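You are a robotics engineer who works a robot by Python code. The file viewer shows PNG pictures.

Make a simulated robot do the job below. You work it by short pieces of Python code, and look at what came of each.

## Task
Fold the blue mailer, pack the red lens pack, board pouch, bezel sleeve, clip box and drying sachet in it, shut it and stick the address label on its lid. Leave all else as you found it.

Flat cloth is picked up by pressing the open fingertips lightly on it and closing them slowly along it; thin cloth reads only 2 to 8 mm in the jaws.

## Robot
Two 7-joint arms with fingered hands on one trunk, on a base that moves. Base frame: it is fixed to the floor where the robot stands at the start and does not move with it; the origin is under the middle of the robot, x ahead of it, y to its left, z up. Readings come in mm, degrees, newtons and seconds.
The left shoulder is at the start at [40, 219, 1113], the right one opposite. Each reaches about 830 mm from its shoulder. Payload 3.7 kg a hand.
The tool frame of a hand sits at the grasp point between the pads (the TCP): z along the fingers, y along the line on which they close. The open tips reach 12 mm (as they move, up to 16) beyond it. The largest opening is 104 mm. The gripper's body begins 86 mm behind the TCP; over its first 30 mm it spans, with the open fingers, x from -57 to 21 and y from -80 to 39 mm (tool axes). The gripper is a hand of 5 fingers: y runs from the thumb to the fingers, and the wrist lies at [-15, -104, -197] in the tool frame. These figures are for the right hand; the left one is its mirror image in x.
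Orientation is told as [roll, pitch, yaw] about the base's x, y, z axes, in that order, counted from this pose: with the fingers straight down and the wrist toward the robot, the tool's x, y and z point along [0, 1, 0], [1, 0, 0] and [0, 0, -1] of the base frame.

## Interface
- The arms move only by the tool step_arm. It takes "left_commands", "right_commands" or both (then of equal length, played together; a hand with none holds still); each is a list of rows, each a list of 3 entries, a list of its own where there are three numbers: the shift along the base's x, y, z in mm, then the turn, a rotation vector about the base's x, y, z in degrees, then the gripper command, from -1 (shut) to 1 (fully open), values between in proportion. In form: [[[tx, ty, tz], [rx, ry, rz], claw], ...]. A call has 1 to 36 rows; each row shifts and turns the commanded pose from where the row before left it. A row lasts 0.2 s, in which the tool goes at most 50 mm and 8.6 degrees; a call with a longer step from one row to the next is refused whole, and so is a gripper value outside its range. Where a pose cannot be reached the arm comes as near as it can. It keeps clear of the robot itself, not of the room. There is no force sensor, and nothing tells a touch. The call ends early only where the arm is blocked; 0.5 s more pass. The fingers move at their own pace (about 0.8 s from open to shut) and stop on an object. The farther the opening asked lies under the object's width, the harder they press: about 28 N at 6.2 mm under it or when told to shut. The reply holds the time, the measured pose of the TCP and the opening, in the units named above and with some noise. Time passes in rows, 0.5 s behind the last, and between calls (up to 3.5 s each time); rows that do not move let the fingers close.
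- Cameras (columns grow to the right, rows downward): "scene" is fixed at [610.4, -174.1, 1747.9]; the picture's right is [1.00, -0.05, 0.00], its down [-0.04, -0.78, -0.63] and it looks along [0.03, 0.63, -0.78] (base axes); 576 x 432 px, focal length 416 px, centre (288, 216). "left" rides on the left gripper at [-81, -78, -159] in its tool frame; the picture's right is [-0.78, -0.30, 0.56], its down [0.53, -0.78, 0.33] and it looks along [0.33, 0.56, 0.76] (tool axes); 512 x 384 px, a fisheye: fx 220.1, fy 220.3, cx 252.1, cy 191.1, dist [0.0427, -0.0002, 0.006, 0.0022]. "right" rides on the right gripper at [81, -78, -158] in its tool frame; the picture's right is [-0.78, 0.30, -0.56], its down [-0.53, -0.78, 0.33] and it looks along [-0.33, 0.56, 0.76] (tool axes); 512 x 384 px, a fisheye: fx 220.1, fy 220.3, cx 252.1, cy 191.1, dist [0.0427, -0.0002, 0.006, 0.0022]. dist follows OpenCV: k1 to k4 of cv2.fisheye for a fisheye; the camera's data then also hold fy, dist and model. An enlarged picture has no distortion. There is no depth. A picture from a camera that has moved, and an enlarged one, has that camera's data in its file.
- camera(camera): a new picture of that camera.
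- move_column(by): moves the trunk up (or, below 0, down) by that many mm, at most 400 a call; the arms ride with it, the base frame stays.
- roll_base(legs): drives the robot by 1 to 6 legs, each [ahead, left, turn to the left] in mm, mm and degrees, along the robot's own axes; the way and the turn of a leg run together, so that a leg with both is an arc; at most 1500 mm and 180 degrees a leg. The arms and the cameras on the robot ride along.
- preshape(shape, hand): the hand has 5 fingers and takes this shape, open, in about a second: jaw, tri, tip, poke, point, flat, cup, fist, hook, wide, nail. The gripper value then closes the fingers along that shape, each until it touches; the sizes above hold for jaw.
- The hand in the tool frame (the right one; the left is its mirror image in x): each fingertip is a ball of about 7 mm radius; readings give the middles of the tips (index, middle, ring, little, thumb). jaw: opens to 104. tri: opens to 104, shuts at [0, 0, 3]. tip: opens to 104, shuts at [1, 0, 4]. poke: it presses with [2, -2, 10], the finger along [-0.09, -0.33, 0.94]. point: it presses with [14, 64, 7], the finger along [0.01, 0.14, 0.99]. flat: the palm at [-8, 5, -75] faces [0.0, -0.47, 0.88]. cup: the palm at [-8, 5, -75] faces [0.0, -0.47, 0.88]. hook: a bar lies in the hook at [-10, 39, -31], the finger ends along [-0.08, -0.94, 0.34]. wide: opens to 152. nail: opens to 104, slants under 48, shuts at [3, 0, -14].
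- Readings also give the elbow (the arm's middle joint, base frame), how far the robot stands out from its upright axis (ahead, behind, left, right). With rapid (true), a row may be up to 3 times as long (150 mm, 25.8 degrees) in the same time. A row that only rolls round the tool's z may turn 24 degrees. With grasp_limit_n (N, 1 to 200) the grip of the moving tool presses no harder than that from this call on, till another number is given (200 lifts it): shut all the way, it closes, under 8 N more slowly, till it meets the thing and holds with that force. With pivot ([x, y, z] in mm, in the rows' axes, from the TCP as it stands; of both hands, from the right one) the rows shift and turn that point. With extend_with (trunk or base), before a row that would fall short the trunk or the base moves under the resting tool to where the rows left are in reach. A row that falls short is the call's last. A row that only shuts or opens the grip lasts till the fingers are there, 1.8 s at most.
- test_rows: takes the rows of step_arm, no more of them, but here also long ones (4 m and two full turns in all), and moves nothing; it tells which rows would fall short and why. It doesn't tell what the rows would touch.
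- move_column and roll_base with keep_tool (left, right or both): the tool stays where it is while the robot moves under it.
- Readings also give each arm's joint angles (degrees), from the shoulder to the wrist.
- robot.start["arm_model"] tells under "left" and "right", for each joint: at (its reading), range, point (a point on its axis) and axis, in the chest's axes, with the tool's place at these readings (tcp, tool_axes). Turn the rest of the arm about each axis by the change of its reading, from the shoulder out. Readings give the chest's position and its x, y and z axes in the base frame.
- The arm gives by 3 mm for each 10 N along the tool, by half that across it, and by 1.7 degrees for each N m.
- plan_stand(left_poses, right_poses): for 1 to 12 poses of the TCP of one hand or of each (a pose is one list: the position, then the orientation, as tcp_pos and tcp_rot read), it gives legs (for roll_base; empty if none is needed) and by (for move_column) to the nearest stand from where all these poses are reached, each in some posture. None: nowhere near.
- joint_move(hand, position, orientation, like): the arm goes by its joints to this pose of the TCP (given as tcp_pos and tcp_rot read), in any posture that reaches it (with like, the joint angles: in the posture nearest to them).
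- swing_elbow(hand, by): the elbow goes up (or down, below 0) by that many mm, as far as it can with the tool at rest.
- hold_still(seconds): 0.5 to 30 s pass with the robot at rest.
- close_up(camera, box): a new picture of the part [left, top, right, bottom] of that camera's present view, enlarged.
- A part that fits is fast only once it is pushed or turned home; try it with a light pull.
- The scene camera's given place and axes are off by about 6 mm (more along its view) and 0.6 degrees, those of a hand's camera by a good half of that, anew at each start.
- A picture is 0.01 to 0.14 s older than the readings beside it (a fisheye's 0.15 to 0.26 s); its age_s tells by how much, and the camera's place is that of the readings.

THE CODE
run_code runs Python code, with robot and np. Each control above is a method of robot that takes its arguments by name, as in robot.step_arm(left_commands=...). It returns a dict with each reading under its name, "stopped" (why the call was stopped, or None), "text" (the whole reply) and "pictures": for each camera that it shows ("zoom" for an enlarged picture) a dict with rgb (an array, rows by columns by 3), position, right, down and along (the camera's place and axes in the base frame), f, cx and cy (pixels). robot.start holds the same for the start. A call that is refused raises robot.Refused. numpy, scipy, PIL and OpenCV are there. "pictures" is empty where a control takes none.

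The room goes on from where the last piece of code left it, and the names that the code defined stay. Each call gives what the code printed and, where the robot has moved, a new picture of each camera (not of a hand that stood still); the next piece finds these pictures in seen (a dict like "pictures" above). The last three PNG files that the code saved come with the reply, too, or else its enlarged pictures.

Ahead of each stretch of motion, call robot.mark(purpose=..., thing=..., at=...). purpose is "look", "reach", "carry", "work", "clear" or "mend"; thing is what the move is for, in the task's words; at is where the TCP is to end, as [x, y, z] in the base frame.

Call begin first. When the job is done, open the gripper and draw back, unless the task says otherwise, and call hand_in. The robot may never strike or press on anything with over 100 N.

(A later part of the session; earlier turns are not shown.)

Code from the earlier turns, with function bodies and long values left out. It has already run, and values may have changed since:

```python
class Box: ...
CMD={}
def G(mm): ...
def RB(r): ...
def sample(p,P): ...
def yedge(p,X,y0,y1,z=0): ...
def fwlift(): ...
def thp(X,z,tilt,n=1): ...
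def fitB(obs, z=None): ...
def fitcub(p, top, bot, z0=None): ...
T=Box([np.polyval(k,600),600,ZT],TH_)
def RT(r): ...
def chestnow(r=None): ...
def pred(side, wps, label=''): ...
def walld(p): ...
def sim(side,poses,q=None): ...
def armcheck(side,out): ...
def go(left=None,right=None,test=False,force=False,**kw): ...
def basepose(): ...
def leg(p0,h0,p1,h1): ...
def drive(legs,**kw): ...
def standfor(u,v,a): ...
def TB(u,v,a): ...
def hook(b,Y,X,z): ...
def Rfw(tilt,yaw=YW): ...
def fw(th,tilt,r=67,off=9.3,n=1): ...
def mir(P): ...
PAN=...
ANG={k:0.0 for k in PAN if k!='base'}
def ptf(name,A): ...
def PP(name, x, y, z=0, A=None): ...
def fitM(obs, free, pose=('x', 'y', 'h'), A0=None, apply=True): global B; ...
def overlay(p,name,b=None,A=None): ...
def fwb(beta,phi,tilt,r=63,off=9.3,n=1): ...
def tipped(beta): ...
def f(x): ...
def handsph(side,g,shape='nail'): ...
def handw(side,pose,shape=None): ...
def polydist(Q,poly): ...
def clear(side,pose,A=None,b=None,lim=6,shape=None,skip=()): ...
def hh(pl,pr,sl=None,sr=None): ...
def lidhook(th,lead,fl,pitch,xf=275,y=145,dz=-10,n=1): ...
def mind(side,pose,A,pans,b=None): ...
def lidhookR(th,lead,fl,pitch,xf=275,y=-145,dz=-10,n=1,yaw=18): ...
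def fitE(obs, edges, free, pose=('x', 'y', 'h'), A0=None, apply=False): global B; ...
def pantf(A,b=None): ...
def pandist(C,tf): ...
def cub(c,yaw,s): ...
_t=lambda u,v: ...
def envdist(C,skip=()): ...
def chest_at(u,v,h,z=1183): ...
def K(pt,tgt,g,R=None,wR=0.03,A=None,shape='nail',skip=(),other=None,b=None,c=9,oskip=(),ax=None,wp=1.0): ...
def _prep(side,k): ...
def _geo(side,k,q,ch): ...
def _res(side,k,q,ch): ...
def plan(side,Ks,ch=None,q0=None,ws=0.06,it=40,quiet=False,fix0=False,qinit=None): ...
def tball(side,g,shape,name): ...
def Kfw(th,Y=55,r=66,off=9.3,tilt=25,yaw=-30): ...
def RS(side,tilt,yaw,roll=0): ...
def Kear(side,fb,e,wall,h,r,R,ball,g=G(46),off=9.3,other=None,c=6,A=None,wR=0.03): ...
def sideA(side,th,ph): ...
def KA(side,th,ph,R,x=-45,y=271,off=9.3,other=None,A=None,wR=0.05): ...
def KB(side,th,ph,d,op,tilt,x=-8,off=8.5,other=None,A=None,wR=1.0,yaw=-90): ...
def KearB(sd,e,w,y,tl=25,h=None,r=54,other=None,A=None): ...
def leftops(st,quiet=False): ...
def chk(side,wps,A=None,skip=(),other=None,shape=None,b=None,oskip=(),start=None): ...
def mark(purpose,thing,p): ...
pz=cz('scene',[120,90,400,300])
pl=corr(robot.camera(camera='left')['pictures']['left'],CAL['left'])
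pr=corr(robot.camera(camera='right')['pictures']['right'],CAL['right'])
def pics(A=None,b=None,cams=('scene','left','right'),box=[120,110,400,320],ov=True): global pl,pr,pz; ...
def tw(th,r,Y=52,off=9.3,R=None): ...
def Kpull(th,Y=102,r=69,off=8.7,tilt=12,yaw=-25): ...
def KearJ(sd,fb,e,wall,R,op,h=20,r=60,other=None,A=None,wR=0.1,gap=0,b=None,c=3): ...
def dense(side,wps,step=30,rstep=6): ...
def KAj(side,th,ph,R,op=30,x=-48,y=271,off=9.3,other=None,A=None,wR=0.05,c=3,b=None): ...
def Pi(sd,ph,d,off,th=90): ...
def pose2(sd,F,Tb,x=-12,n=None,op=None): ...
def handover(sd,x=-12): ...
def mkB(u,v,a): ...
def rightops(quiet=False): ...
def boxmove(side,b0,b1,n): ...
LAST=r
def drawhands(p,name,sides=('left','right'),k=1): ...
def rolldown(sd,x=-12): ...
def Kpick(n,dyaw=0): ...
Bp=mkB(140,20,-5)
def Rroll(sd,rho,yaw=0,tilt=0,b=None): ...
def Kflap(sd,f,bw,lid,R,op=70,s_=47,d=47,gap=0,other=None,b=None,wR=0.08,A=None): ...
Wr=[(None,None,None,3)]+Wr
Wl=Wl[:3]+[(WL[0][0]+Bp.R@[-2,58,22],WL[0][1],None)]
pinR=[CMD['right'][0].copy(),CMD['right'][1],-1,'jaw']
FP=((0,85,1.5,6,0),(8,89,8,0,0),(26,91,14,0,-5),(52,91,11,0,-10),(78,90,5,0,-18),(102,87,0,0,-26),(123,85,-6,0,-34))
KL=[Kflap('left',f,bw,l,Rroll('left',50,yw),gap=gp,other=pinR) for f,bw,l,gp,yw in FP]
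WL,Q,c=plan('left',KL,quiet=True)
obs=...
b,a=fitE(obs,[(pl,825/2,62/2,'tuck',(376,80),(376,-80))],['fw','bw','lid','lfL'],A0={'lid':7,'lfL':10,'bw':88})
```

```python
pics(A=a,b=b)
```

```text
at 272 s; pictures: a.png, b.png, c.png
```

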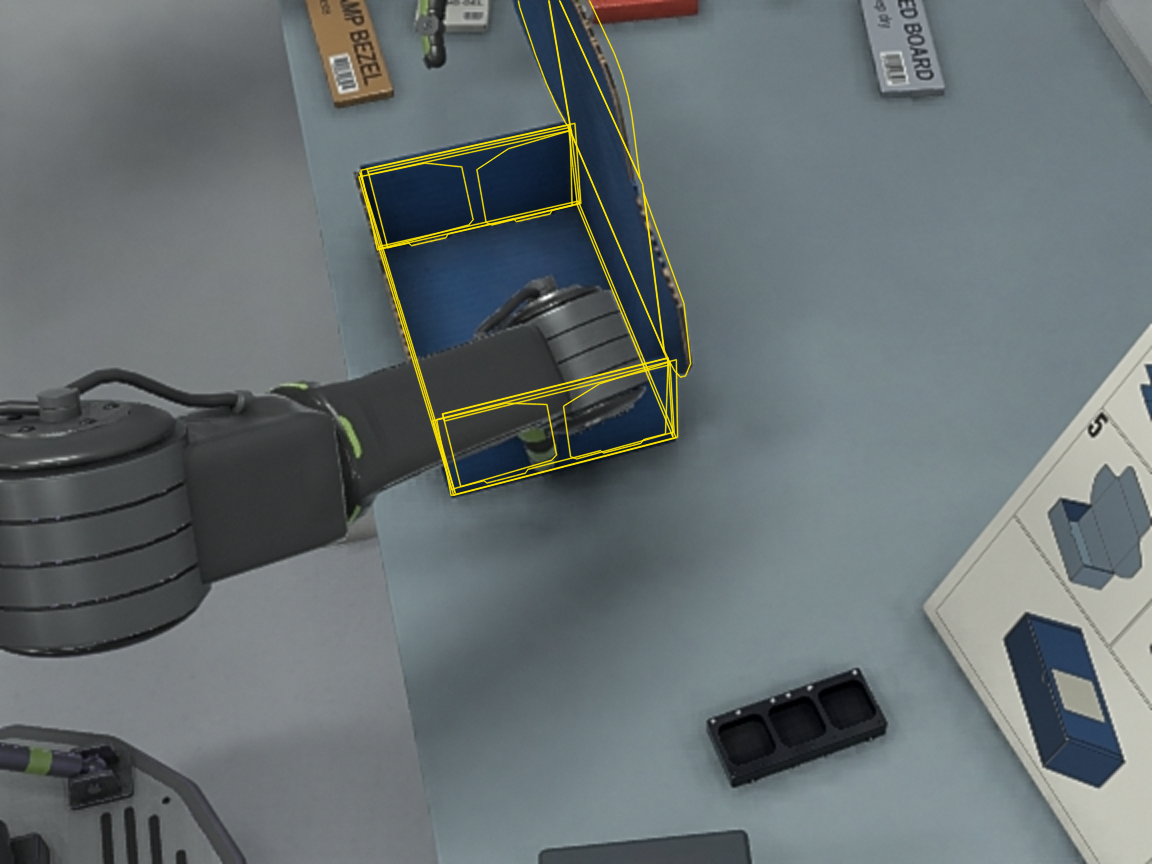

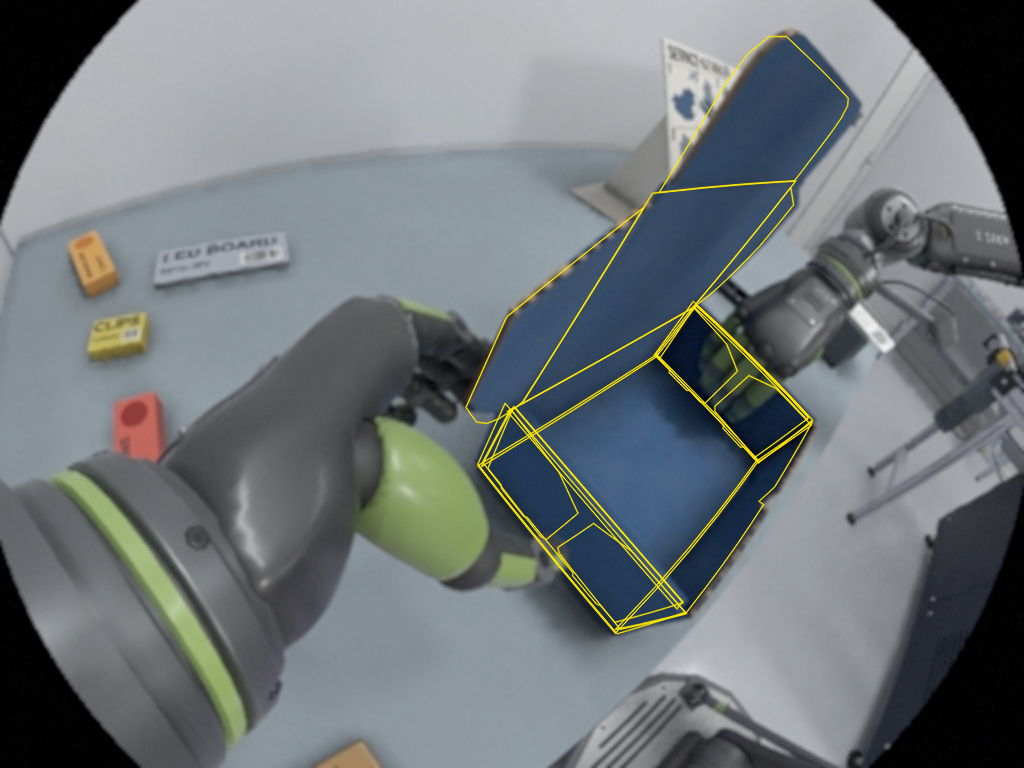

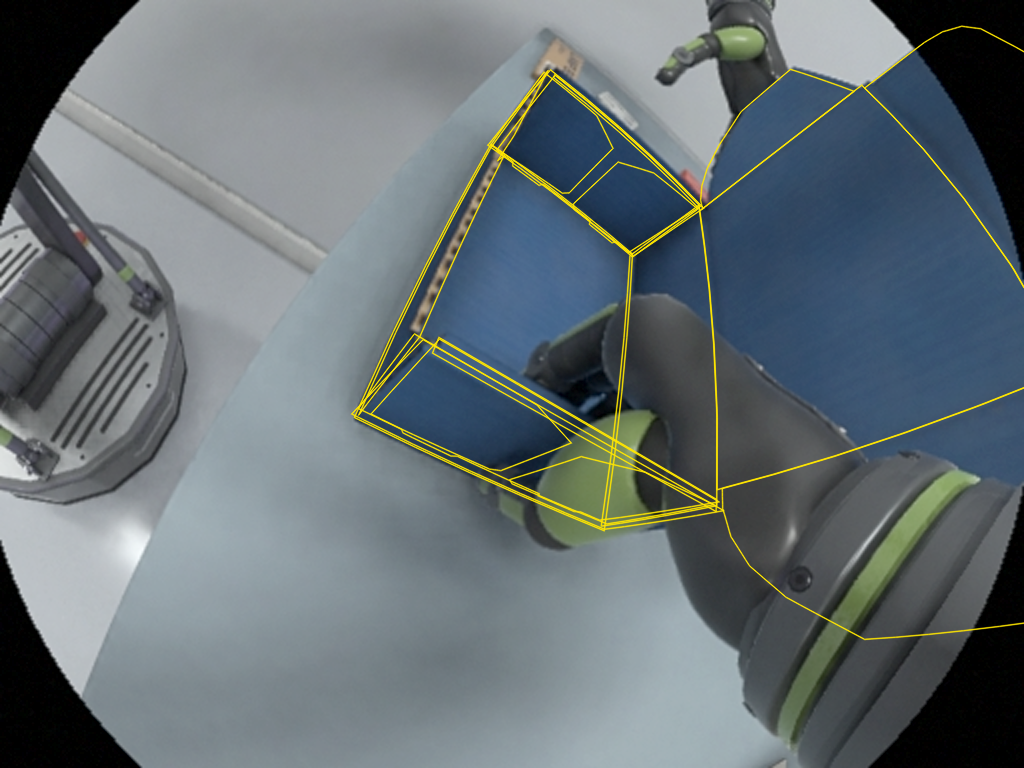

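```python
B=b; Bsw=b
print('R tcp box',B.l(CMD['right'][0]),'L tcp box',B.l(CMD['left'][0]))
R0=CMD['right'][1]; p0=CMD['right'][0].copy()
print((B.R.T@R0).round(2))
Aup={'fw':86,'bw':87,'lid':1.5,'lfL':0}
Rh=RB([0,0,72])
l0=B.l(p0)
WR=[(p0,R0,G(36),2),(B.w([l0[0]-2,l0[1],70]),R0,G(36)),(B.w([l0[0]-6,l0[1]+8,104]),RB([0,0,82]),G(40)),(B.w([-10,-55,108]),RB([0,0,76]),G(70)),(B.w([-10,-27,75]),Rh,G(104)),(B.w([-10,-25,25]),Rh,1),(B.w([-10,-25,2]),Rh,1,3)]
chk('right',WR,A=Aup)
c=armcheck('right',sim('right',dense('right',WR)));print(c)
for w in WR[-3:]:
    print(clear('right',w[:3],A=Aup,lim=25,skip=('tb','ib','mb','rb')))
```

```text
R tcp box [ -12.6 -118.1   25.5] L tcp box [ 36.2 162.  114.4]
[[-1.   0.1  0. ]
 [ 0.1  1.   0. ]
 [ 0.   0.  -1. ]]
  r 0 [-13, -118, 26] (9.7, 'lb', 'iR') (17.5, 'mb', 'table') 1000
  r 1 [-15, -118, 70] (9.7, 'lb', 'iR') (23.1, 'mb', 'table') 1000
  r 2 [-19, -110, 104] (10.6, 'tb', 'bR') (67.7, 'mb', 'table') 1000
  r 3 [-10, -55, 108] (16.4, 'tb', 'sR') (96.4, 'mb', 'table') 1000
  r 4 [-10, -27, 75] (18.5, 'tb', 'bR') (67.0, 'mb', 'table') 1000
  r 5 [-10, -25, 25] (14.0, 'mb', 'base') (17.0, 'mb', 'table') 1000
  r 6 [-10, -25, 2] (-8.5, 'ib', 'base') (-6.0, 'mb', 'table') 1000
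{'err': np.float64(0.02238772452542112), 'wall': np.float64(628.9712157183843), 'table': np.float64(135.0), 'disp': np.float64(157.57398858109067), 'card': np.float64(226.48339287175548), 'q': array([  94.,    3., -132.,   58.,  -25.,   31.,  123.]), 'elbowT': array([ -92., -282.,  346.])}
[]
[(23.2, 'lb', 'bw'), (24.7, 'ldip', 'bw')]
[(6.0, 'mdip', 'base'), (6.5, 'idip', 'base'), (9.0, 'mdip', 'table'), (9.5, 'idip', 'table'), (10.0, 'rdip', 'base')]
at 272 s; pictures: none, as the robot has not moved
```

```python
hold=(WR[-1][0],Rh,1,'jaw')
FP=((0,85,1.5,6,0),(8,89,8,0,0),(26,91,14,0,-5),(52,91,11,0,-10),(78,90,5,0,-18),(102,87,0,0,-26),(123,85,-6,0,-34))
Ks=[Kflap('left',f,bw,lid,Rroll('left',50,yaw),gap=gap+(4 if f==0 else 0),other=hold) for f,bw,lid,gap,yaw in FP]
WL,QL,c=plan('left',Ks)
print(B.l(CMD['left'][0]+CMD['left'][1]@tball('left',G(70),'jaw','ib')),B.l(Ks[0]['tgt']))
chk('left',[WL[0]],A=Aup,other=hold)
```

```text
tcp [63, 165, 119] z [-0.02, -0.78, -0.63] y [1.0, -0.04, 0.02] q [45, 39, -22, 70, 86, -59, 16] e0 ipip/lfL 6 elb/wall 83 oh 145
tcp [33, 169, 120] z [-0.07, -0.76, -0.65] y [0.99, -0.11, 0.02] q [42, 42, -22, 75, 88, -62, 15] e0 mb/lfL 3 elb/wall 68 oh 149
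tcp [10, 169, 117] z [-0.13, -0.76, -0.64] y [0.99, -0.16, -0.02] q [40, 43, -21, 78, 91, -65, 14] e0 mb/lfL 4 elb/wall 61 oh 146
tcp [-5, 162, 115] z [-0.2, -0.74, -0.64] y [0.97, -0.24, -0.03] q [40, 43, -21, 77, 94, -68, 11] e0 mb/lfL 8 elb/wall 62 oh 131
tcp [-9, 148, 118] z [-0.26, -0.72, -0.64] y [0.94, -0.33, -0.02] q [42, 41, -22, 75, 95, -72, 7] e0 mb/lfL 10 elb/wall 71 oh 114
tcp [-1, 131, 123] z [-0.3, -0.7, -0.65] y [0.92, -0.4, 0.01] q [47, 38, -24, 70, 95, -75, 3] e0 mb/lfL 8 elb/wall 86 oh 101
tcp [14, 116, 127] z [-0.3, -0.68, -0.67] y [0.9, -0.43, 0.03] q [50, 35, -25, 66, 94, -75, 0] e0 mb/lfL 4 elb/wall 101 oh 93
cost 3.0
[ 72.5 139.8 115.8] [104.6 157.  122. ]
  l 0 [63, 165, 119] (-8.6, 'idip', 'lfL') (68.9, 'wrist', 'wall') 141
at 272 s; pictures: none, as the robot has not moved
```

```python
c=armcheck('left',sim('left',dense('left',WL)));print(c)
print(LAST['left_elbow'] if 'left_elbow' in LAST else [k for k in LAST])
print(T.l(np.array(LAST['left_elbow'])))
```

```text
{'err': np.float64(0.011703891020984162), 'wall': np.float64(146.02369934379965), 'table': np.float64(168.6033801192207), 'disp': np.float64(593.8912996541272), 'card': np.float64(569.7027768776038), 'q': array([ 50.,  34., -25.,  66.,  94., -76.,  -0.]), 'elbowT': array([-196.,  330.,  179.])}
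[166.3, 881.9, 1046.4]
[-186.1  327.3  197.5]
at 272 s; pictures: none, as the robot has not moved
```

```python
mark('mend','blue mailer: hold its floor for bending the lid flap',WR[-2][0])
r=go(left=[(WL[0][0],WL[0][1],WL[0][2],3)],right=[(p0,R0,-1,1)]+WR[:-1])
pics(A=Aup)
```

```text
left tcp [550.1, 816.3, 970.6] [-51.2, -1.1, 12.9] op 67.8 q [45, 38, -21, 71, 85, -60, 17] elb [124, 895, 1014] tips [-5.5, 41.5, 4.0] [-0.2, -42.9, 2.6]
right tcp [528.3, 615.4, 874.8] [0.1, 0.0, 86.8] op 96.9 q [95, 6, -125, 61, -36, 33, 131] elb [388, 289, 1200] tips [6.0, 57.1, 2.5] [-0.3, -58.5, 0.9]
base [-11.5, 443.8, 12.2] chest [-11.6, 449.3, 1181.2] t 275.8
  err left [ 0.3 -0.7  0.1] [-0.1  0.1 -0.1] box [ 63.1 164.3 118.7] wall elbow 167
  err right [-0.7  0.9 -2.1] [ 0.   0.1 -0.3] box [-10.5 -24.   22.9] wall elbow 167
at 278 s; pictures: scene, right, left, a.png, b.png, c.png
```

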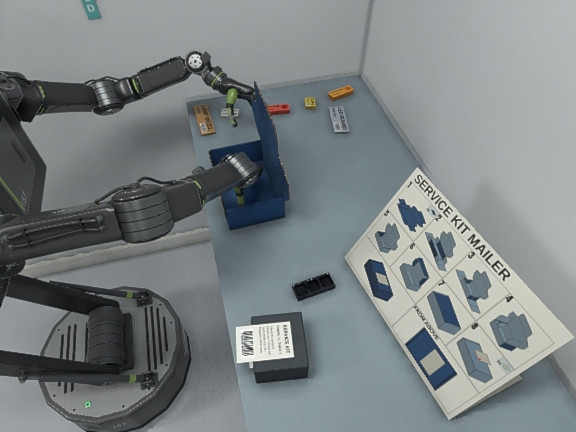

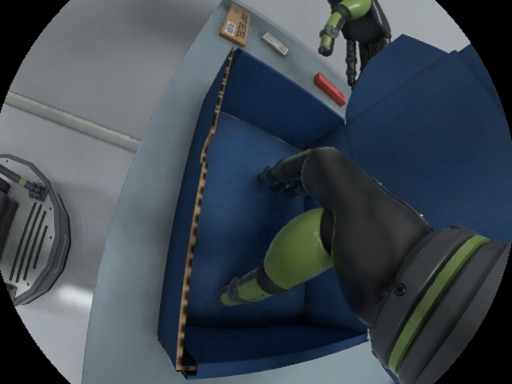

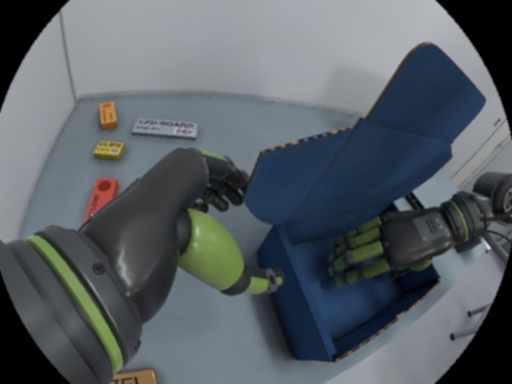

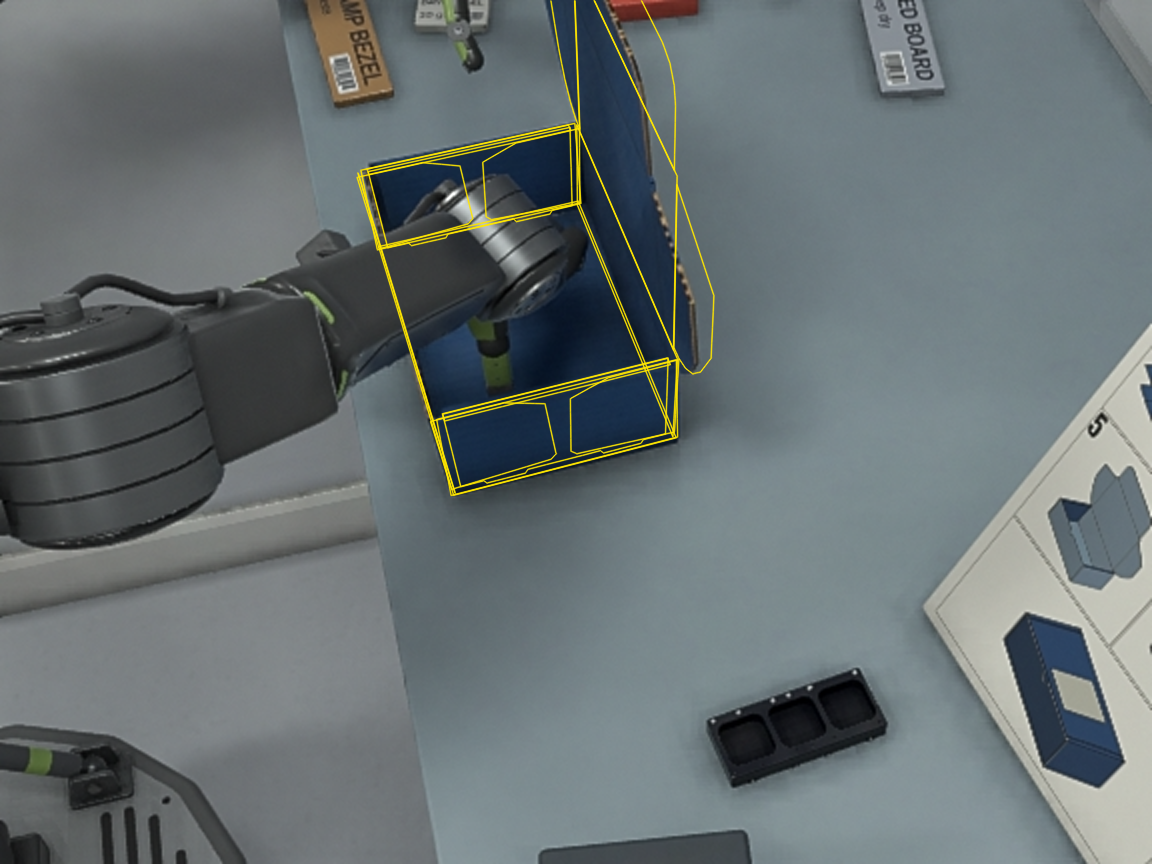

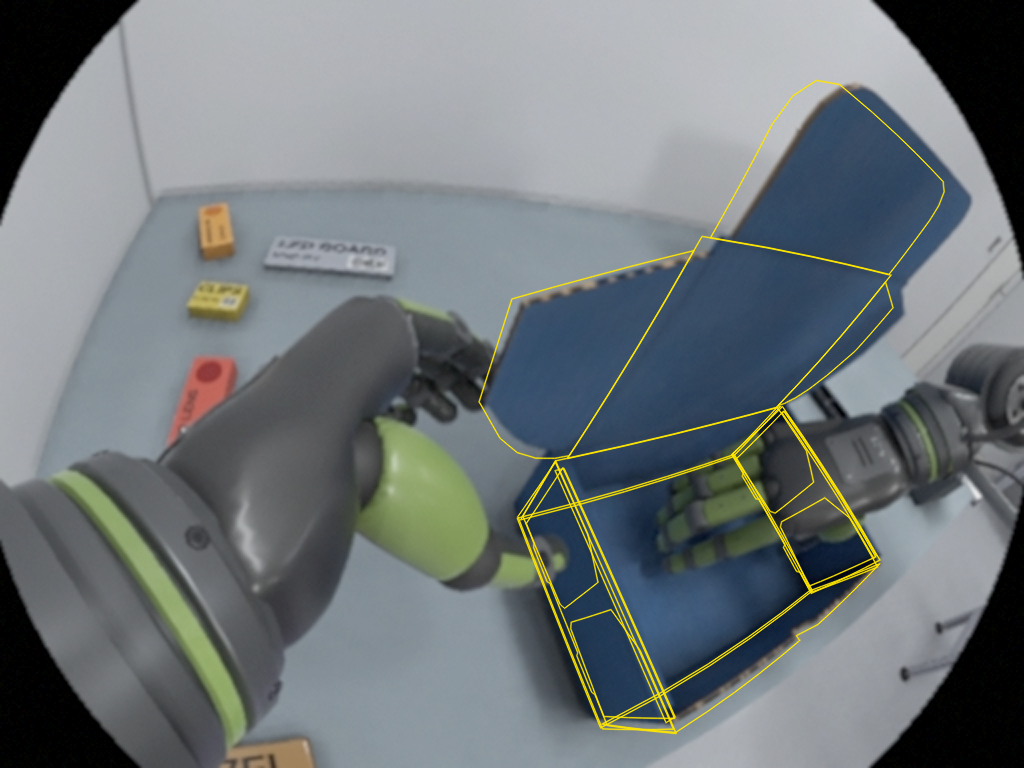

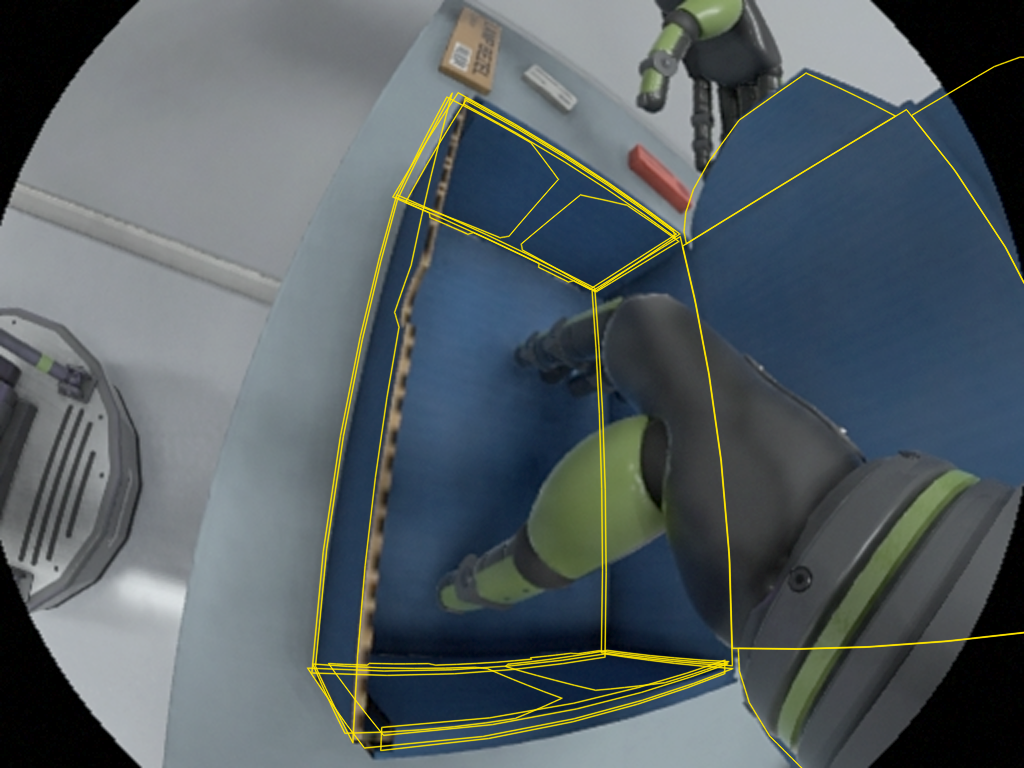

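```python
pics(ov=False,box=[170,110,330,240])
```

```text
at 281 s; pictures: a.png, b.png, c.png
```

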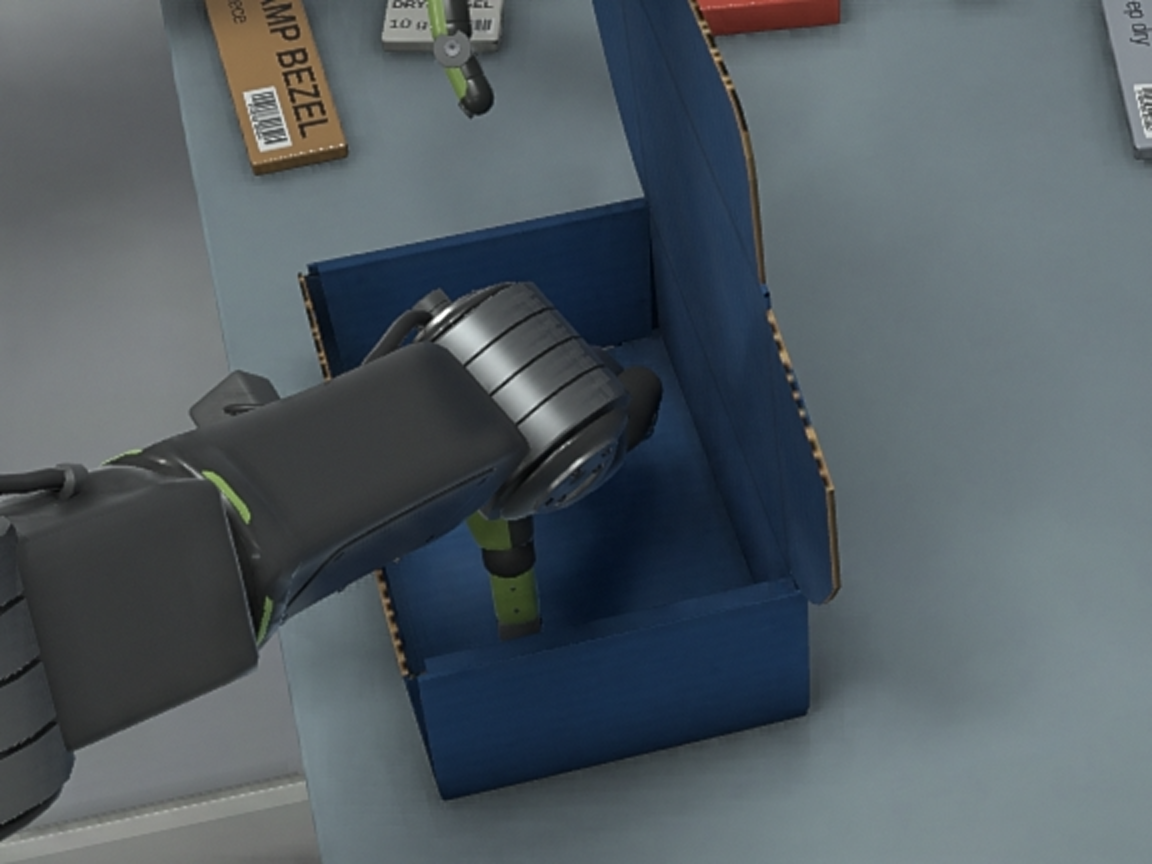

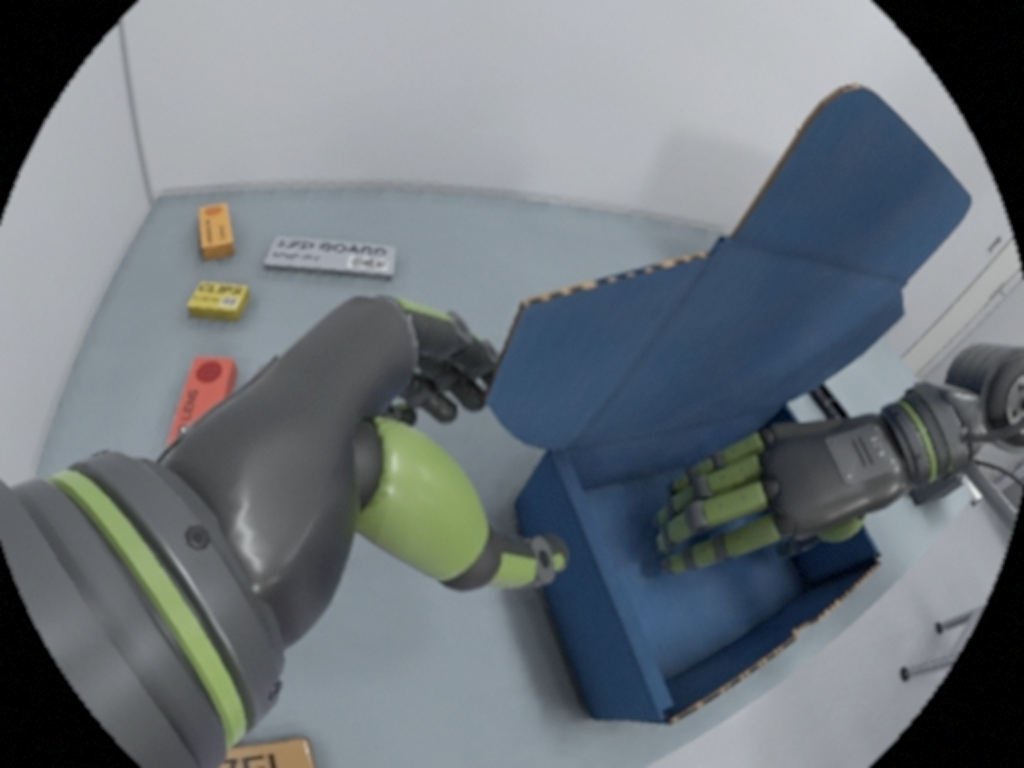

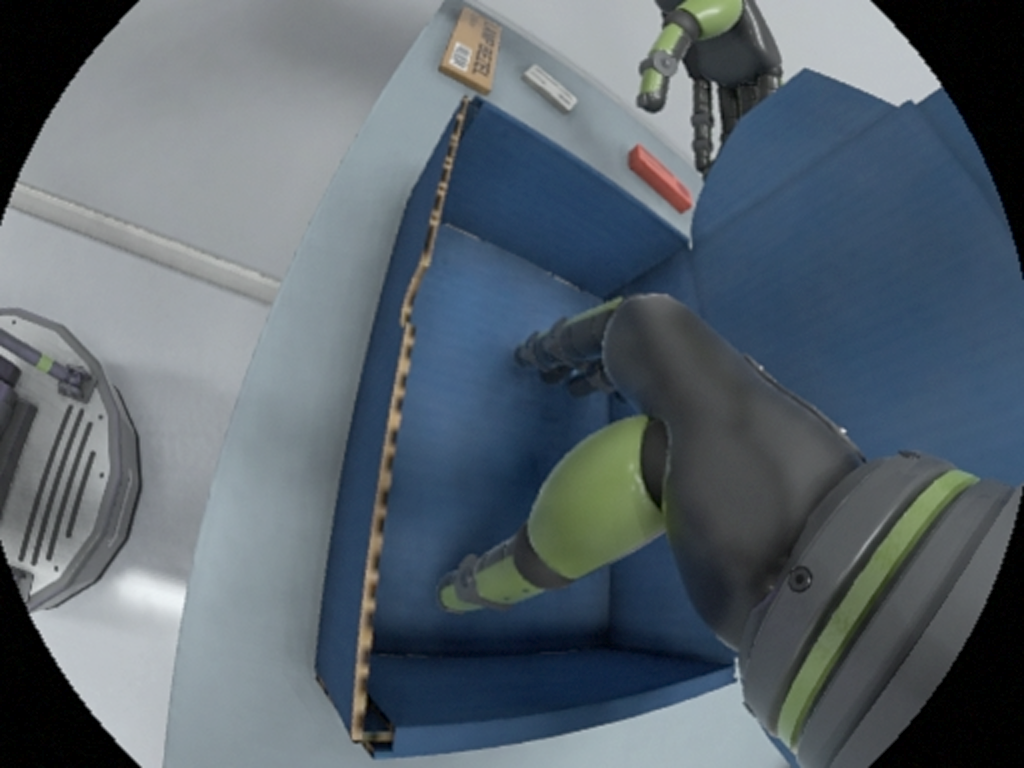

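```python
print(PAN['sR'][:3],PAN['sR'][3]); print(PAN['base'][3])
obs=[(pz,302,275,'fw',-154.3,118,-1.5),(pz,405,675,'fw',-154.3,-118,-1.5),(pz,831,489,'lfR',273.6,-179,-1.5),(pz,836,592,'lfR',220.7,-179,-1.5),
(pl,672/2,720/2,'fw',-154.3,118,-1.5),(pl,877/2,562/2,'fw',-154.3,-118,-1.5),(pl,797/2,637/2,'fw',-143.5,0,-1.5),(pl,524/2,303/2,'lfL',273.6,179,-1.5),(pl,489/2,404/2,'lfL',220.7,179,-1.5),(pl,708/2,255/2,'lfL',297,110,-1.5),
(pr,466/2,99/2,'fw',-154.3,118,-1.5),(pr,358/2,738/2,'fw',-154.3,-118,-1.5),(pr,405/2,318/2,'fw',-143.5,0,-1.5),(pr,805/2,69/2,'lfL',273.6,179,-1.5),(pr,897/2,106/2,'lfL',297,110,-1.5),
(pz,443,798,'base',-75,-121.5,-3),(pz,807,713,'base',75,-121.5,-3),(pr,317/2,672/2,'base',-78,-120,-3),(pl,594/2,718/2,'base',-76,121.5,-3)]
b,a=fitE(obs,[],['fw','bw','lid','lfL'],A0={'bw':88})
```

```text
('base', (0, -120.5), (-1, 0, 0)) [(-78, -120.5), (-78, -199.3), (78, -199.3), (78, -120.5)]
[(-76.5, -120.5), (-76.5, 120.5), (76.5, 120.5), (76.5, -120.5)]
{'x': 536.7, 'y': 641.6, 'h': 13.7, 'fw': 86.0, 'bw': 93.4, 'lid': -2.3, 'lfL': 0.3} T [126.7  15.8   3. ] 1.8 res [[1, -1], [5, 1], [1, 1], [-1, -2], [-2, 1], [1, 1], [-2, -3], [-1, 1], [-2, 0], [0, 3], [-2, -1], [-3, -1], [-1, -3], [-1, 1], [-2, 2], [9, 4], [-1, 5], [-4, -3], [-2, -1]] []
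at 281 s; pictures: none, as the robot has not moved
```

```python
B=b; ANG.update(fw=86,bw=91,lid=0)
lr=B.l(CMD['right'][0]); hp=B.w([lr[0]+3,lr[1],2]); hold=(hp,Rh,1,'jaw')
FP=((0,91,0,8,0),(8,92,5,0,0),(26,92,12,0,-5),(52,92,10,0,-10),(78,91,4,0,-18),(102,88,0,0,-26),(123,86,-6,0,-34))
Ks=[Kflap('left',f,bw,lid,Rroll('left',50,yaw),gap=gap,other=hold) for f,bw,lid,gap,yaw in FP]
WL,QL,c=plan('left',Ks)
print(B.l(CMD['left'][0]))
mark('reach','blue mailer: hold its floor',hp)
r=go(right=[(hp+[0,0,10],Rh,1,1),(hp,Rh,1,2)])
mark('work','blue mailer: bend the lid\'s left flap in',WL[4][0])
r=go(left=[w+(n,) for w,n in zip(WL[1:5],(3,3,2,2))])
pics(A={'bw':91,'lid':4,'lfL':78})
```

```text
tcp [49, 165, 121] z [-0.01, -0.77, -0.63] y [1.0, -0.03, 0.02] q [45, 39, -22, 71, 85, -61, 17] e0 ipip/lfL 6 elb/wall 81 oh 143
tcp [29, 168, 121] z [-0.06, -0.75, -0.66] y [1.0, -0.09, 0.01] q [43, 41, -21, 74, 87, -64, 15] e0 mb/lfL 3 elb/wall 72 oh 148
tcp [9, 169, 117] z [-0.12, -0.76, -0.64] y [0.99, -0.15, -0.01] q [42, 42, -20, 75, 91, -67, 13] e0 mb/lfL 4 elb/wall 68 oh 146
tcp [-6, 162, 115] z [-0.2, -0.74, -0.64] y [0.97, -0.23, -0.03] q [42, 41, -20, 75, 93, -71, 10] e0 mb/lfL 8 elb/wall 69 oh 130
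tcp [-11, 148, 118] z [-0.26, -0.72, -0.64] y [0.94, -0.33, -0.02] q [44, 39, -21, 72, 94, -75, 5] e0 mb/lfL 10 elb/wall 79 oh 113
tcp [-3, 131, 123] z [-0.3, -0.7, -0.65] y [0.92, -0.4, 0.0] q [48, 36, -23, 67, 94, -77, 1] e0 mb/lfL 9 elb/wall 93 oh 100
tcp [12, 116, 127] z [-0.3, -0.68, -0.67] y [0.9, -0.43, 0.03] q [52, 33, -25, 63, 93, -77, -2] e0 mb/lfL 4 rb/table 104 oh 92
cost 2.0
[ 54.3 167.4 118.6]
right tcp [531.1, 616.2, 861.8] [-0.4, -1.2, 86.8] op 95.1 q [92, 6, -124, 58, -36, 33, 128] elb [385, 290, 1184] tips [6.0, 57.1, 2.5] [-0.3, -58.5, 0.9]
base [-11.5, 443.8, 12.2] chest [-14.0, 447.2, 1182.6] t 282.2
  err right [-0.9  1.   7.9] [ 1.2 -0.5 -0.4] box [-11.4 -23.3   9.9] wall elbow 167
left tcp [491.2, 783.6, 971.8] [-49.7, 0.7, -5.2] op 66.7 q [45, 40, -23, 72, 95, -74, 5] elb [120, 902, 1022] tips [-6.8, 36.8, 4.2] [-0.2, -42.9, 2.6]
base [-11.5, 443.8, 12.2] chest [-14.3, 448.7, 1184.5] t 284.8
  err left [-0.2  0.7  2.1] [ 0.2 -0.2  0.3] box [-10.6 148.8 119.9] wall elbow 158
at 287 s; pictures: scene, right, left, a.png, b.png, c.png
```

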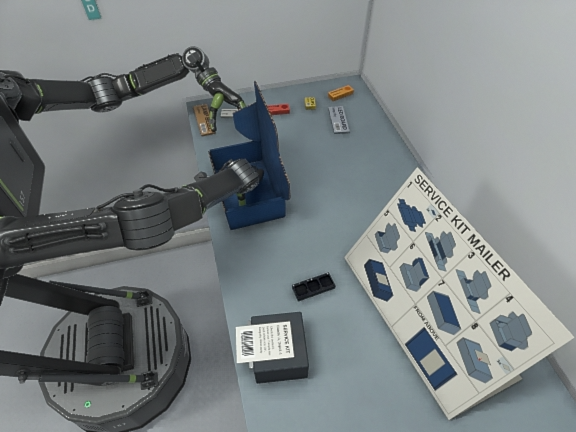

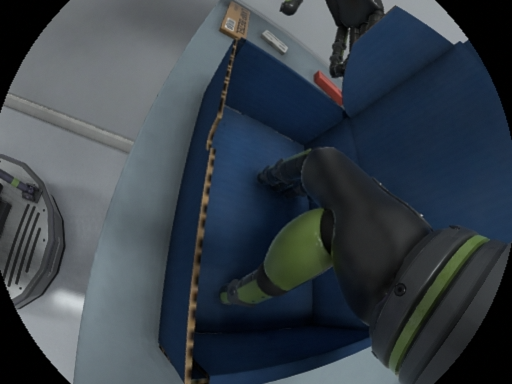

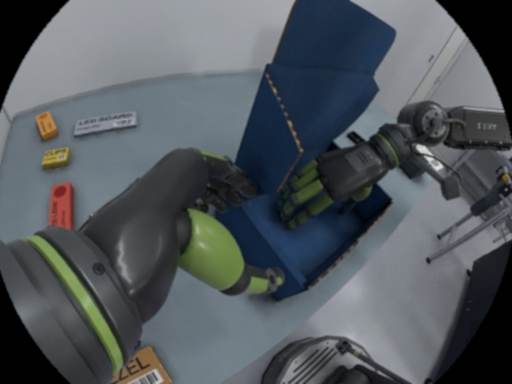

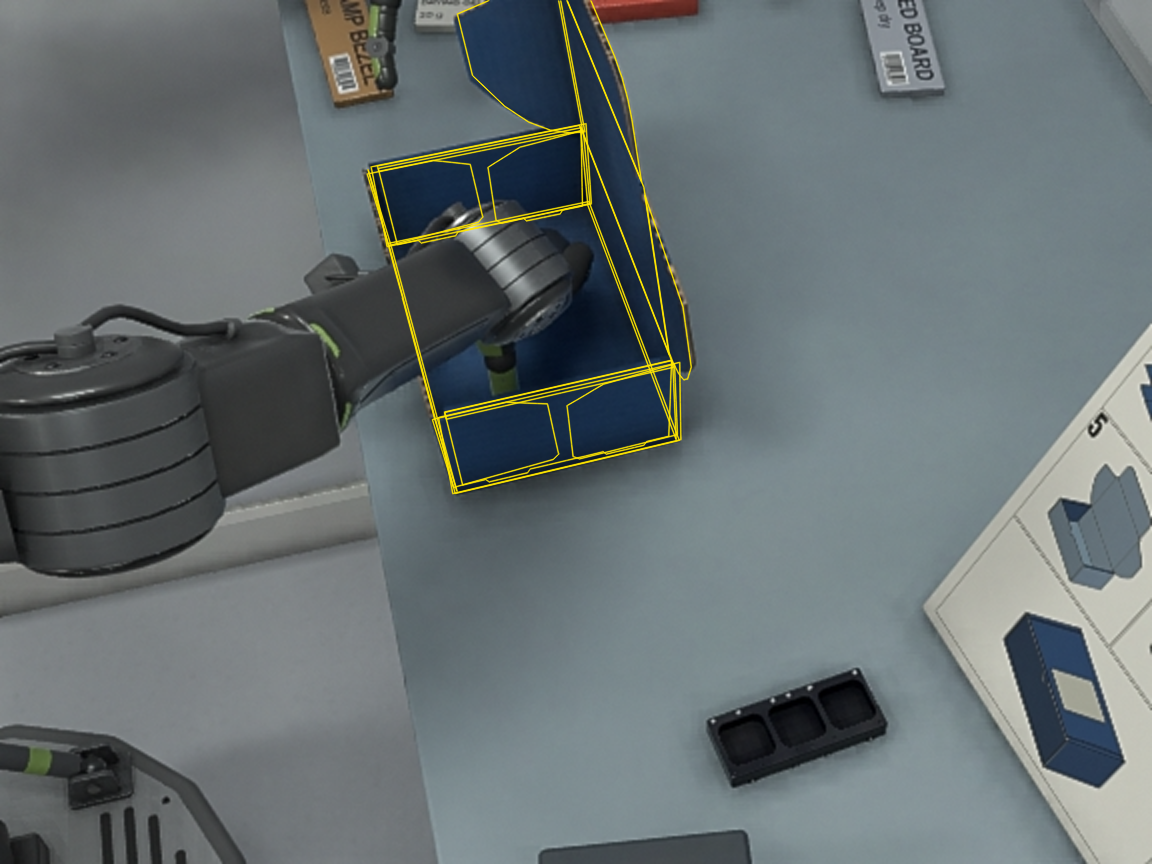

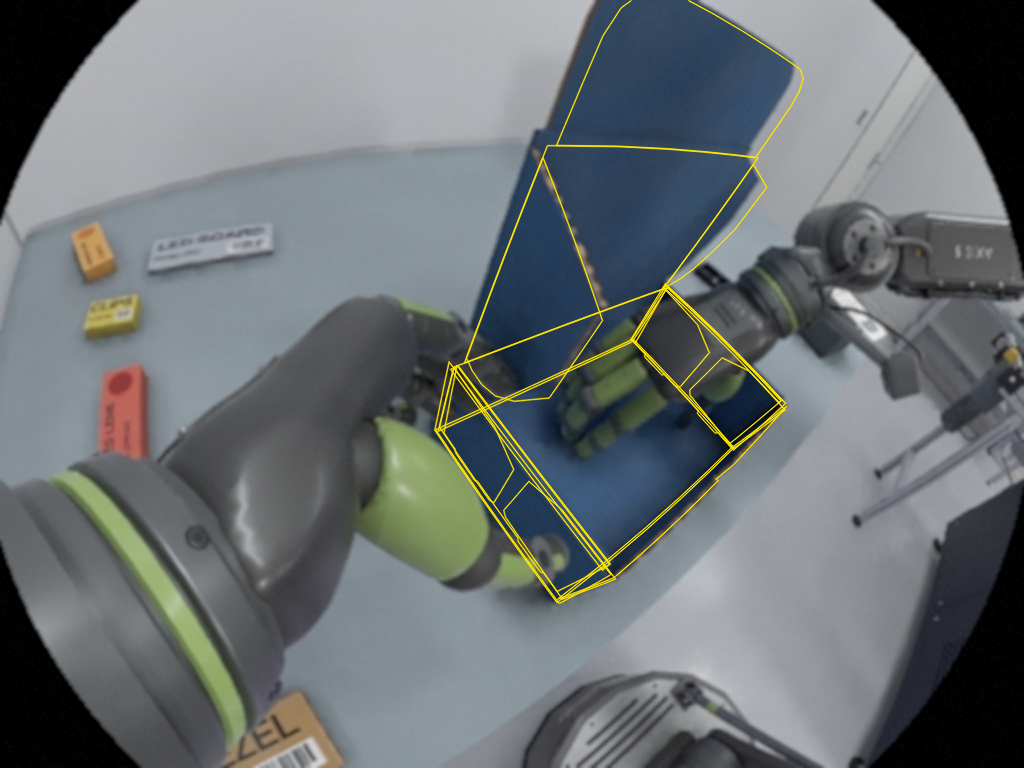

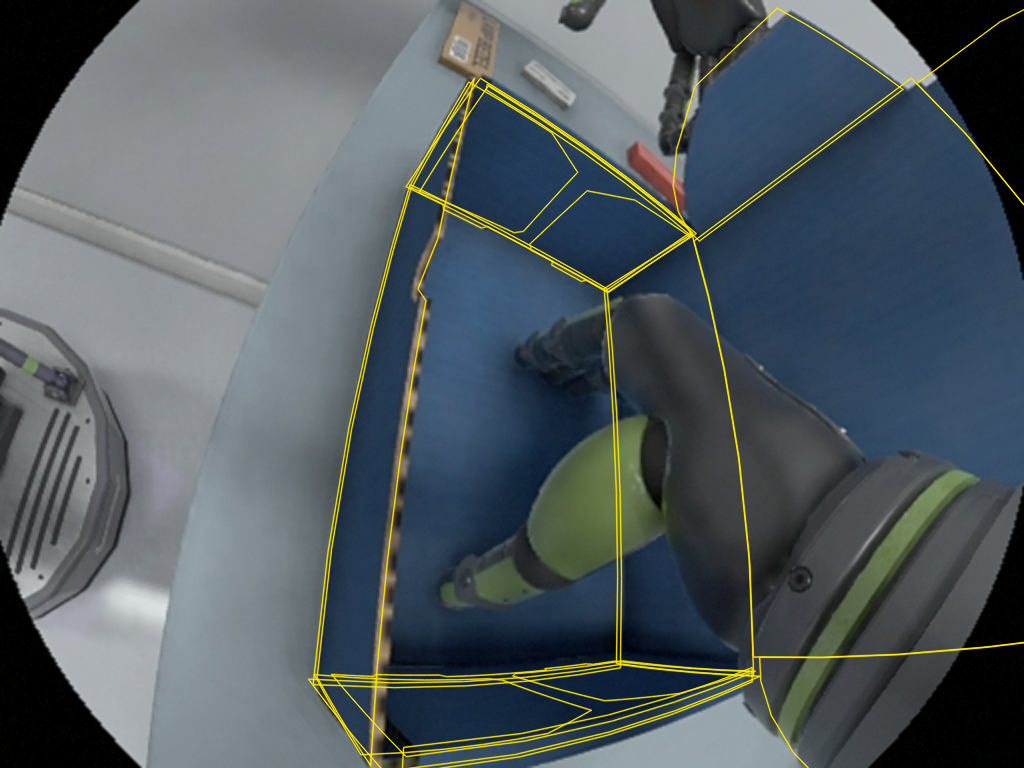

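```python
mark('work','blue mailer: bend the lid\'s left flap in',WL[6][0])
r=go(left=[WL[5]+(2,),WL[6]+(3,)])
pics(A={'bw':86,'lid':-6,'lfL':123})
```

```text
left tcp [520.0, 757.9, 980.6] [-48.2, -1.9, -11.4] op 66.7 q [52, 33, -25, 63, 94, -77, -2] elb [165, 878, 1034] tips [-7.0, 42.5, 3.9] [-0.2, -42.9, 2.6]
base [-11.5, 443.8, 12.2] chest [-14.4, 449.0, 1184.5] t 288.3
  err left [-0.7  1.3  1.8] [-0.1 -0.2  0.4] box [ 11.3 117.  128.7] wall elbow 191
at 290 s; pictures: scene, left, a.png, b.png, c.png
```

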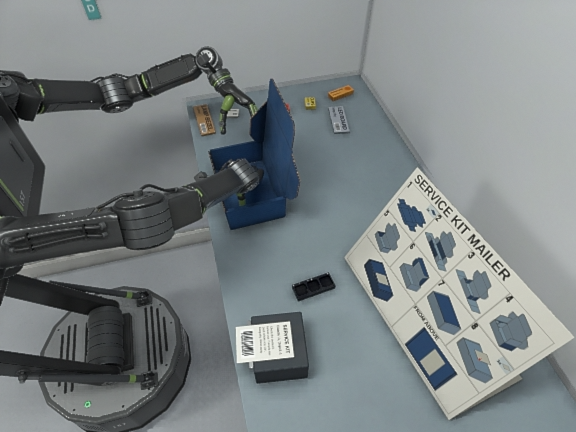

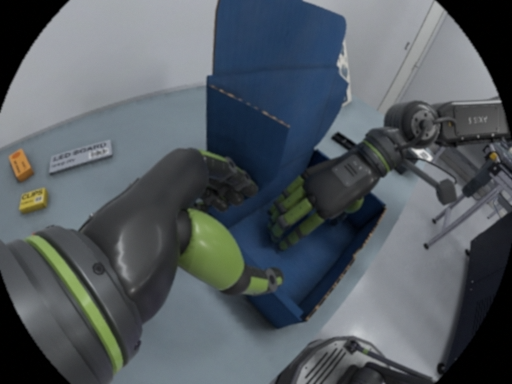

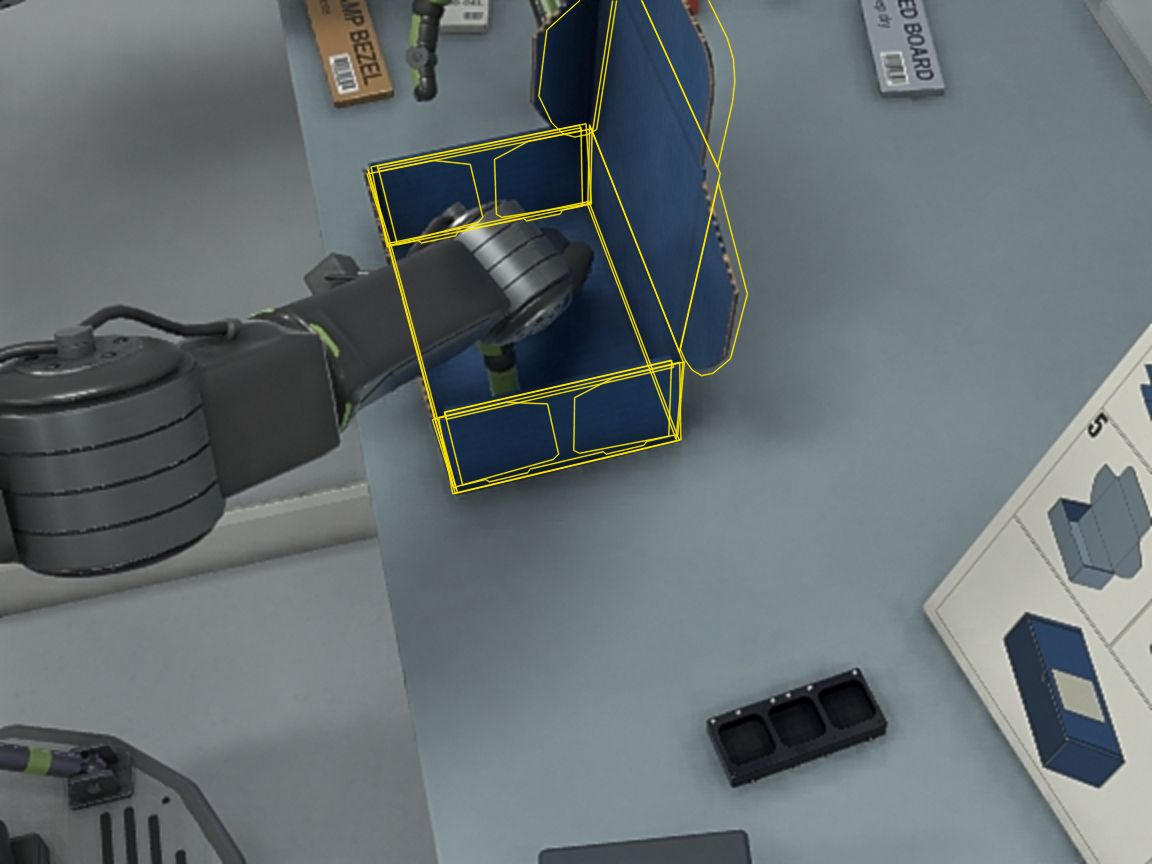

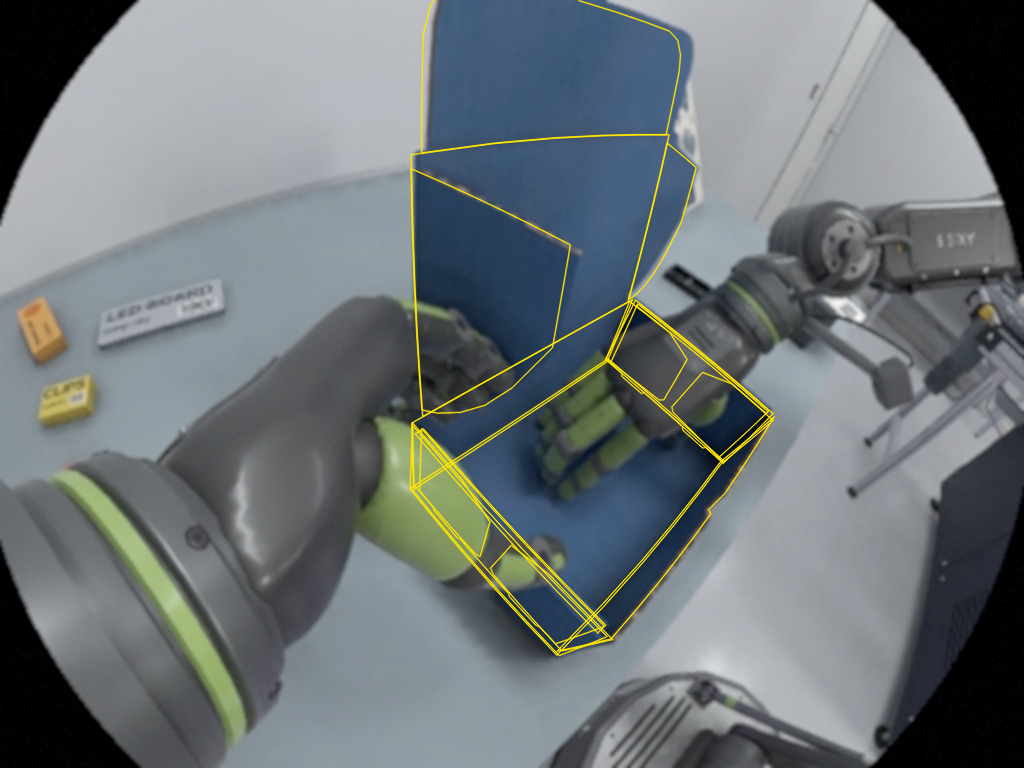

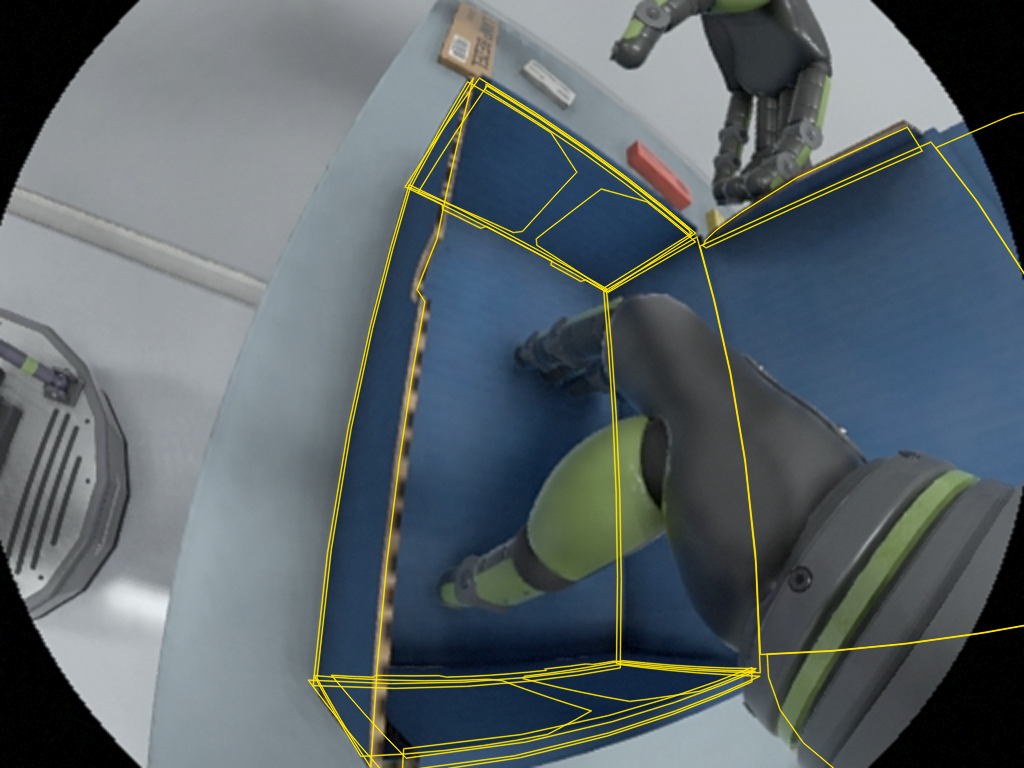

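```python
obs=[(pl,581/2,254/2,'lfL',273.6,179,-1.5),(pl,417/2,172/2,'lfL',297,110,-1.5),(pr,905/2,123/2,'lfL',273.6,179,-1.5),(pz,531,97,'lfL',220.7,179,-1.5),(pz,533,35,'lfL',273.6,179,-1.5),
(pz,738,291,'lfR',273.6,-179,-1.5),(pz,726,361,'lfR',220.7,-179,-1.5),(pl,416/2,151/2,'lid',303.5,110,-1.5)]
b,a=fitE(obs,[],['bw','lid','lfL'],pose=(),A0={'bw':86,'lid':-6,'lfL':123})
b,a=fitE(obs,[],['bw','lid','lfL'],pose=('y',),A0={'bw':86,'lid':-6,'lfL':123})
```

```text
{'bw': 87.9, 'lid': -6.1, 'lfL': 124.5} T [126.7  15.8   3. ] 1.8 res [[0, 0], [1, 0], [-2, -3], [1, 2], [4, -2], [1, 4], [-1, -2], [1, 3]] []
{'y': 641.7, 'bw': 87.9, 'lid': -6.1, 'lfL': 124.6} T [126.7  15.9   3. ] 1.8 res [[0, 0], [0, 0], [-2, -3], [1, 2], [4, -2], [1, 4], [-1, -2], [1, 3]] []
at 290 s; pictures: none, as the robot has not moved
```

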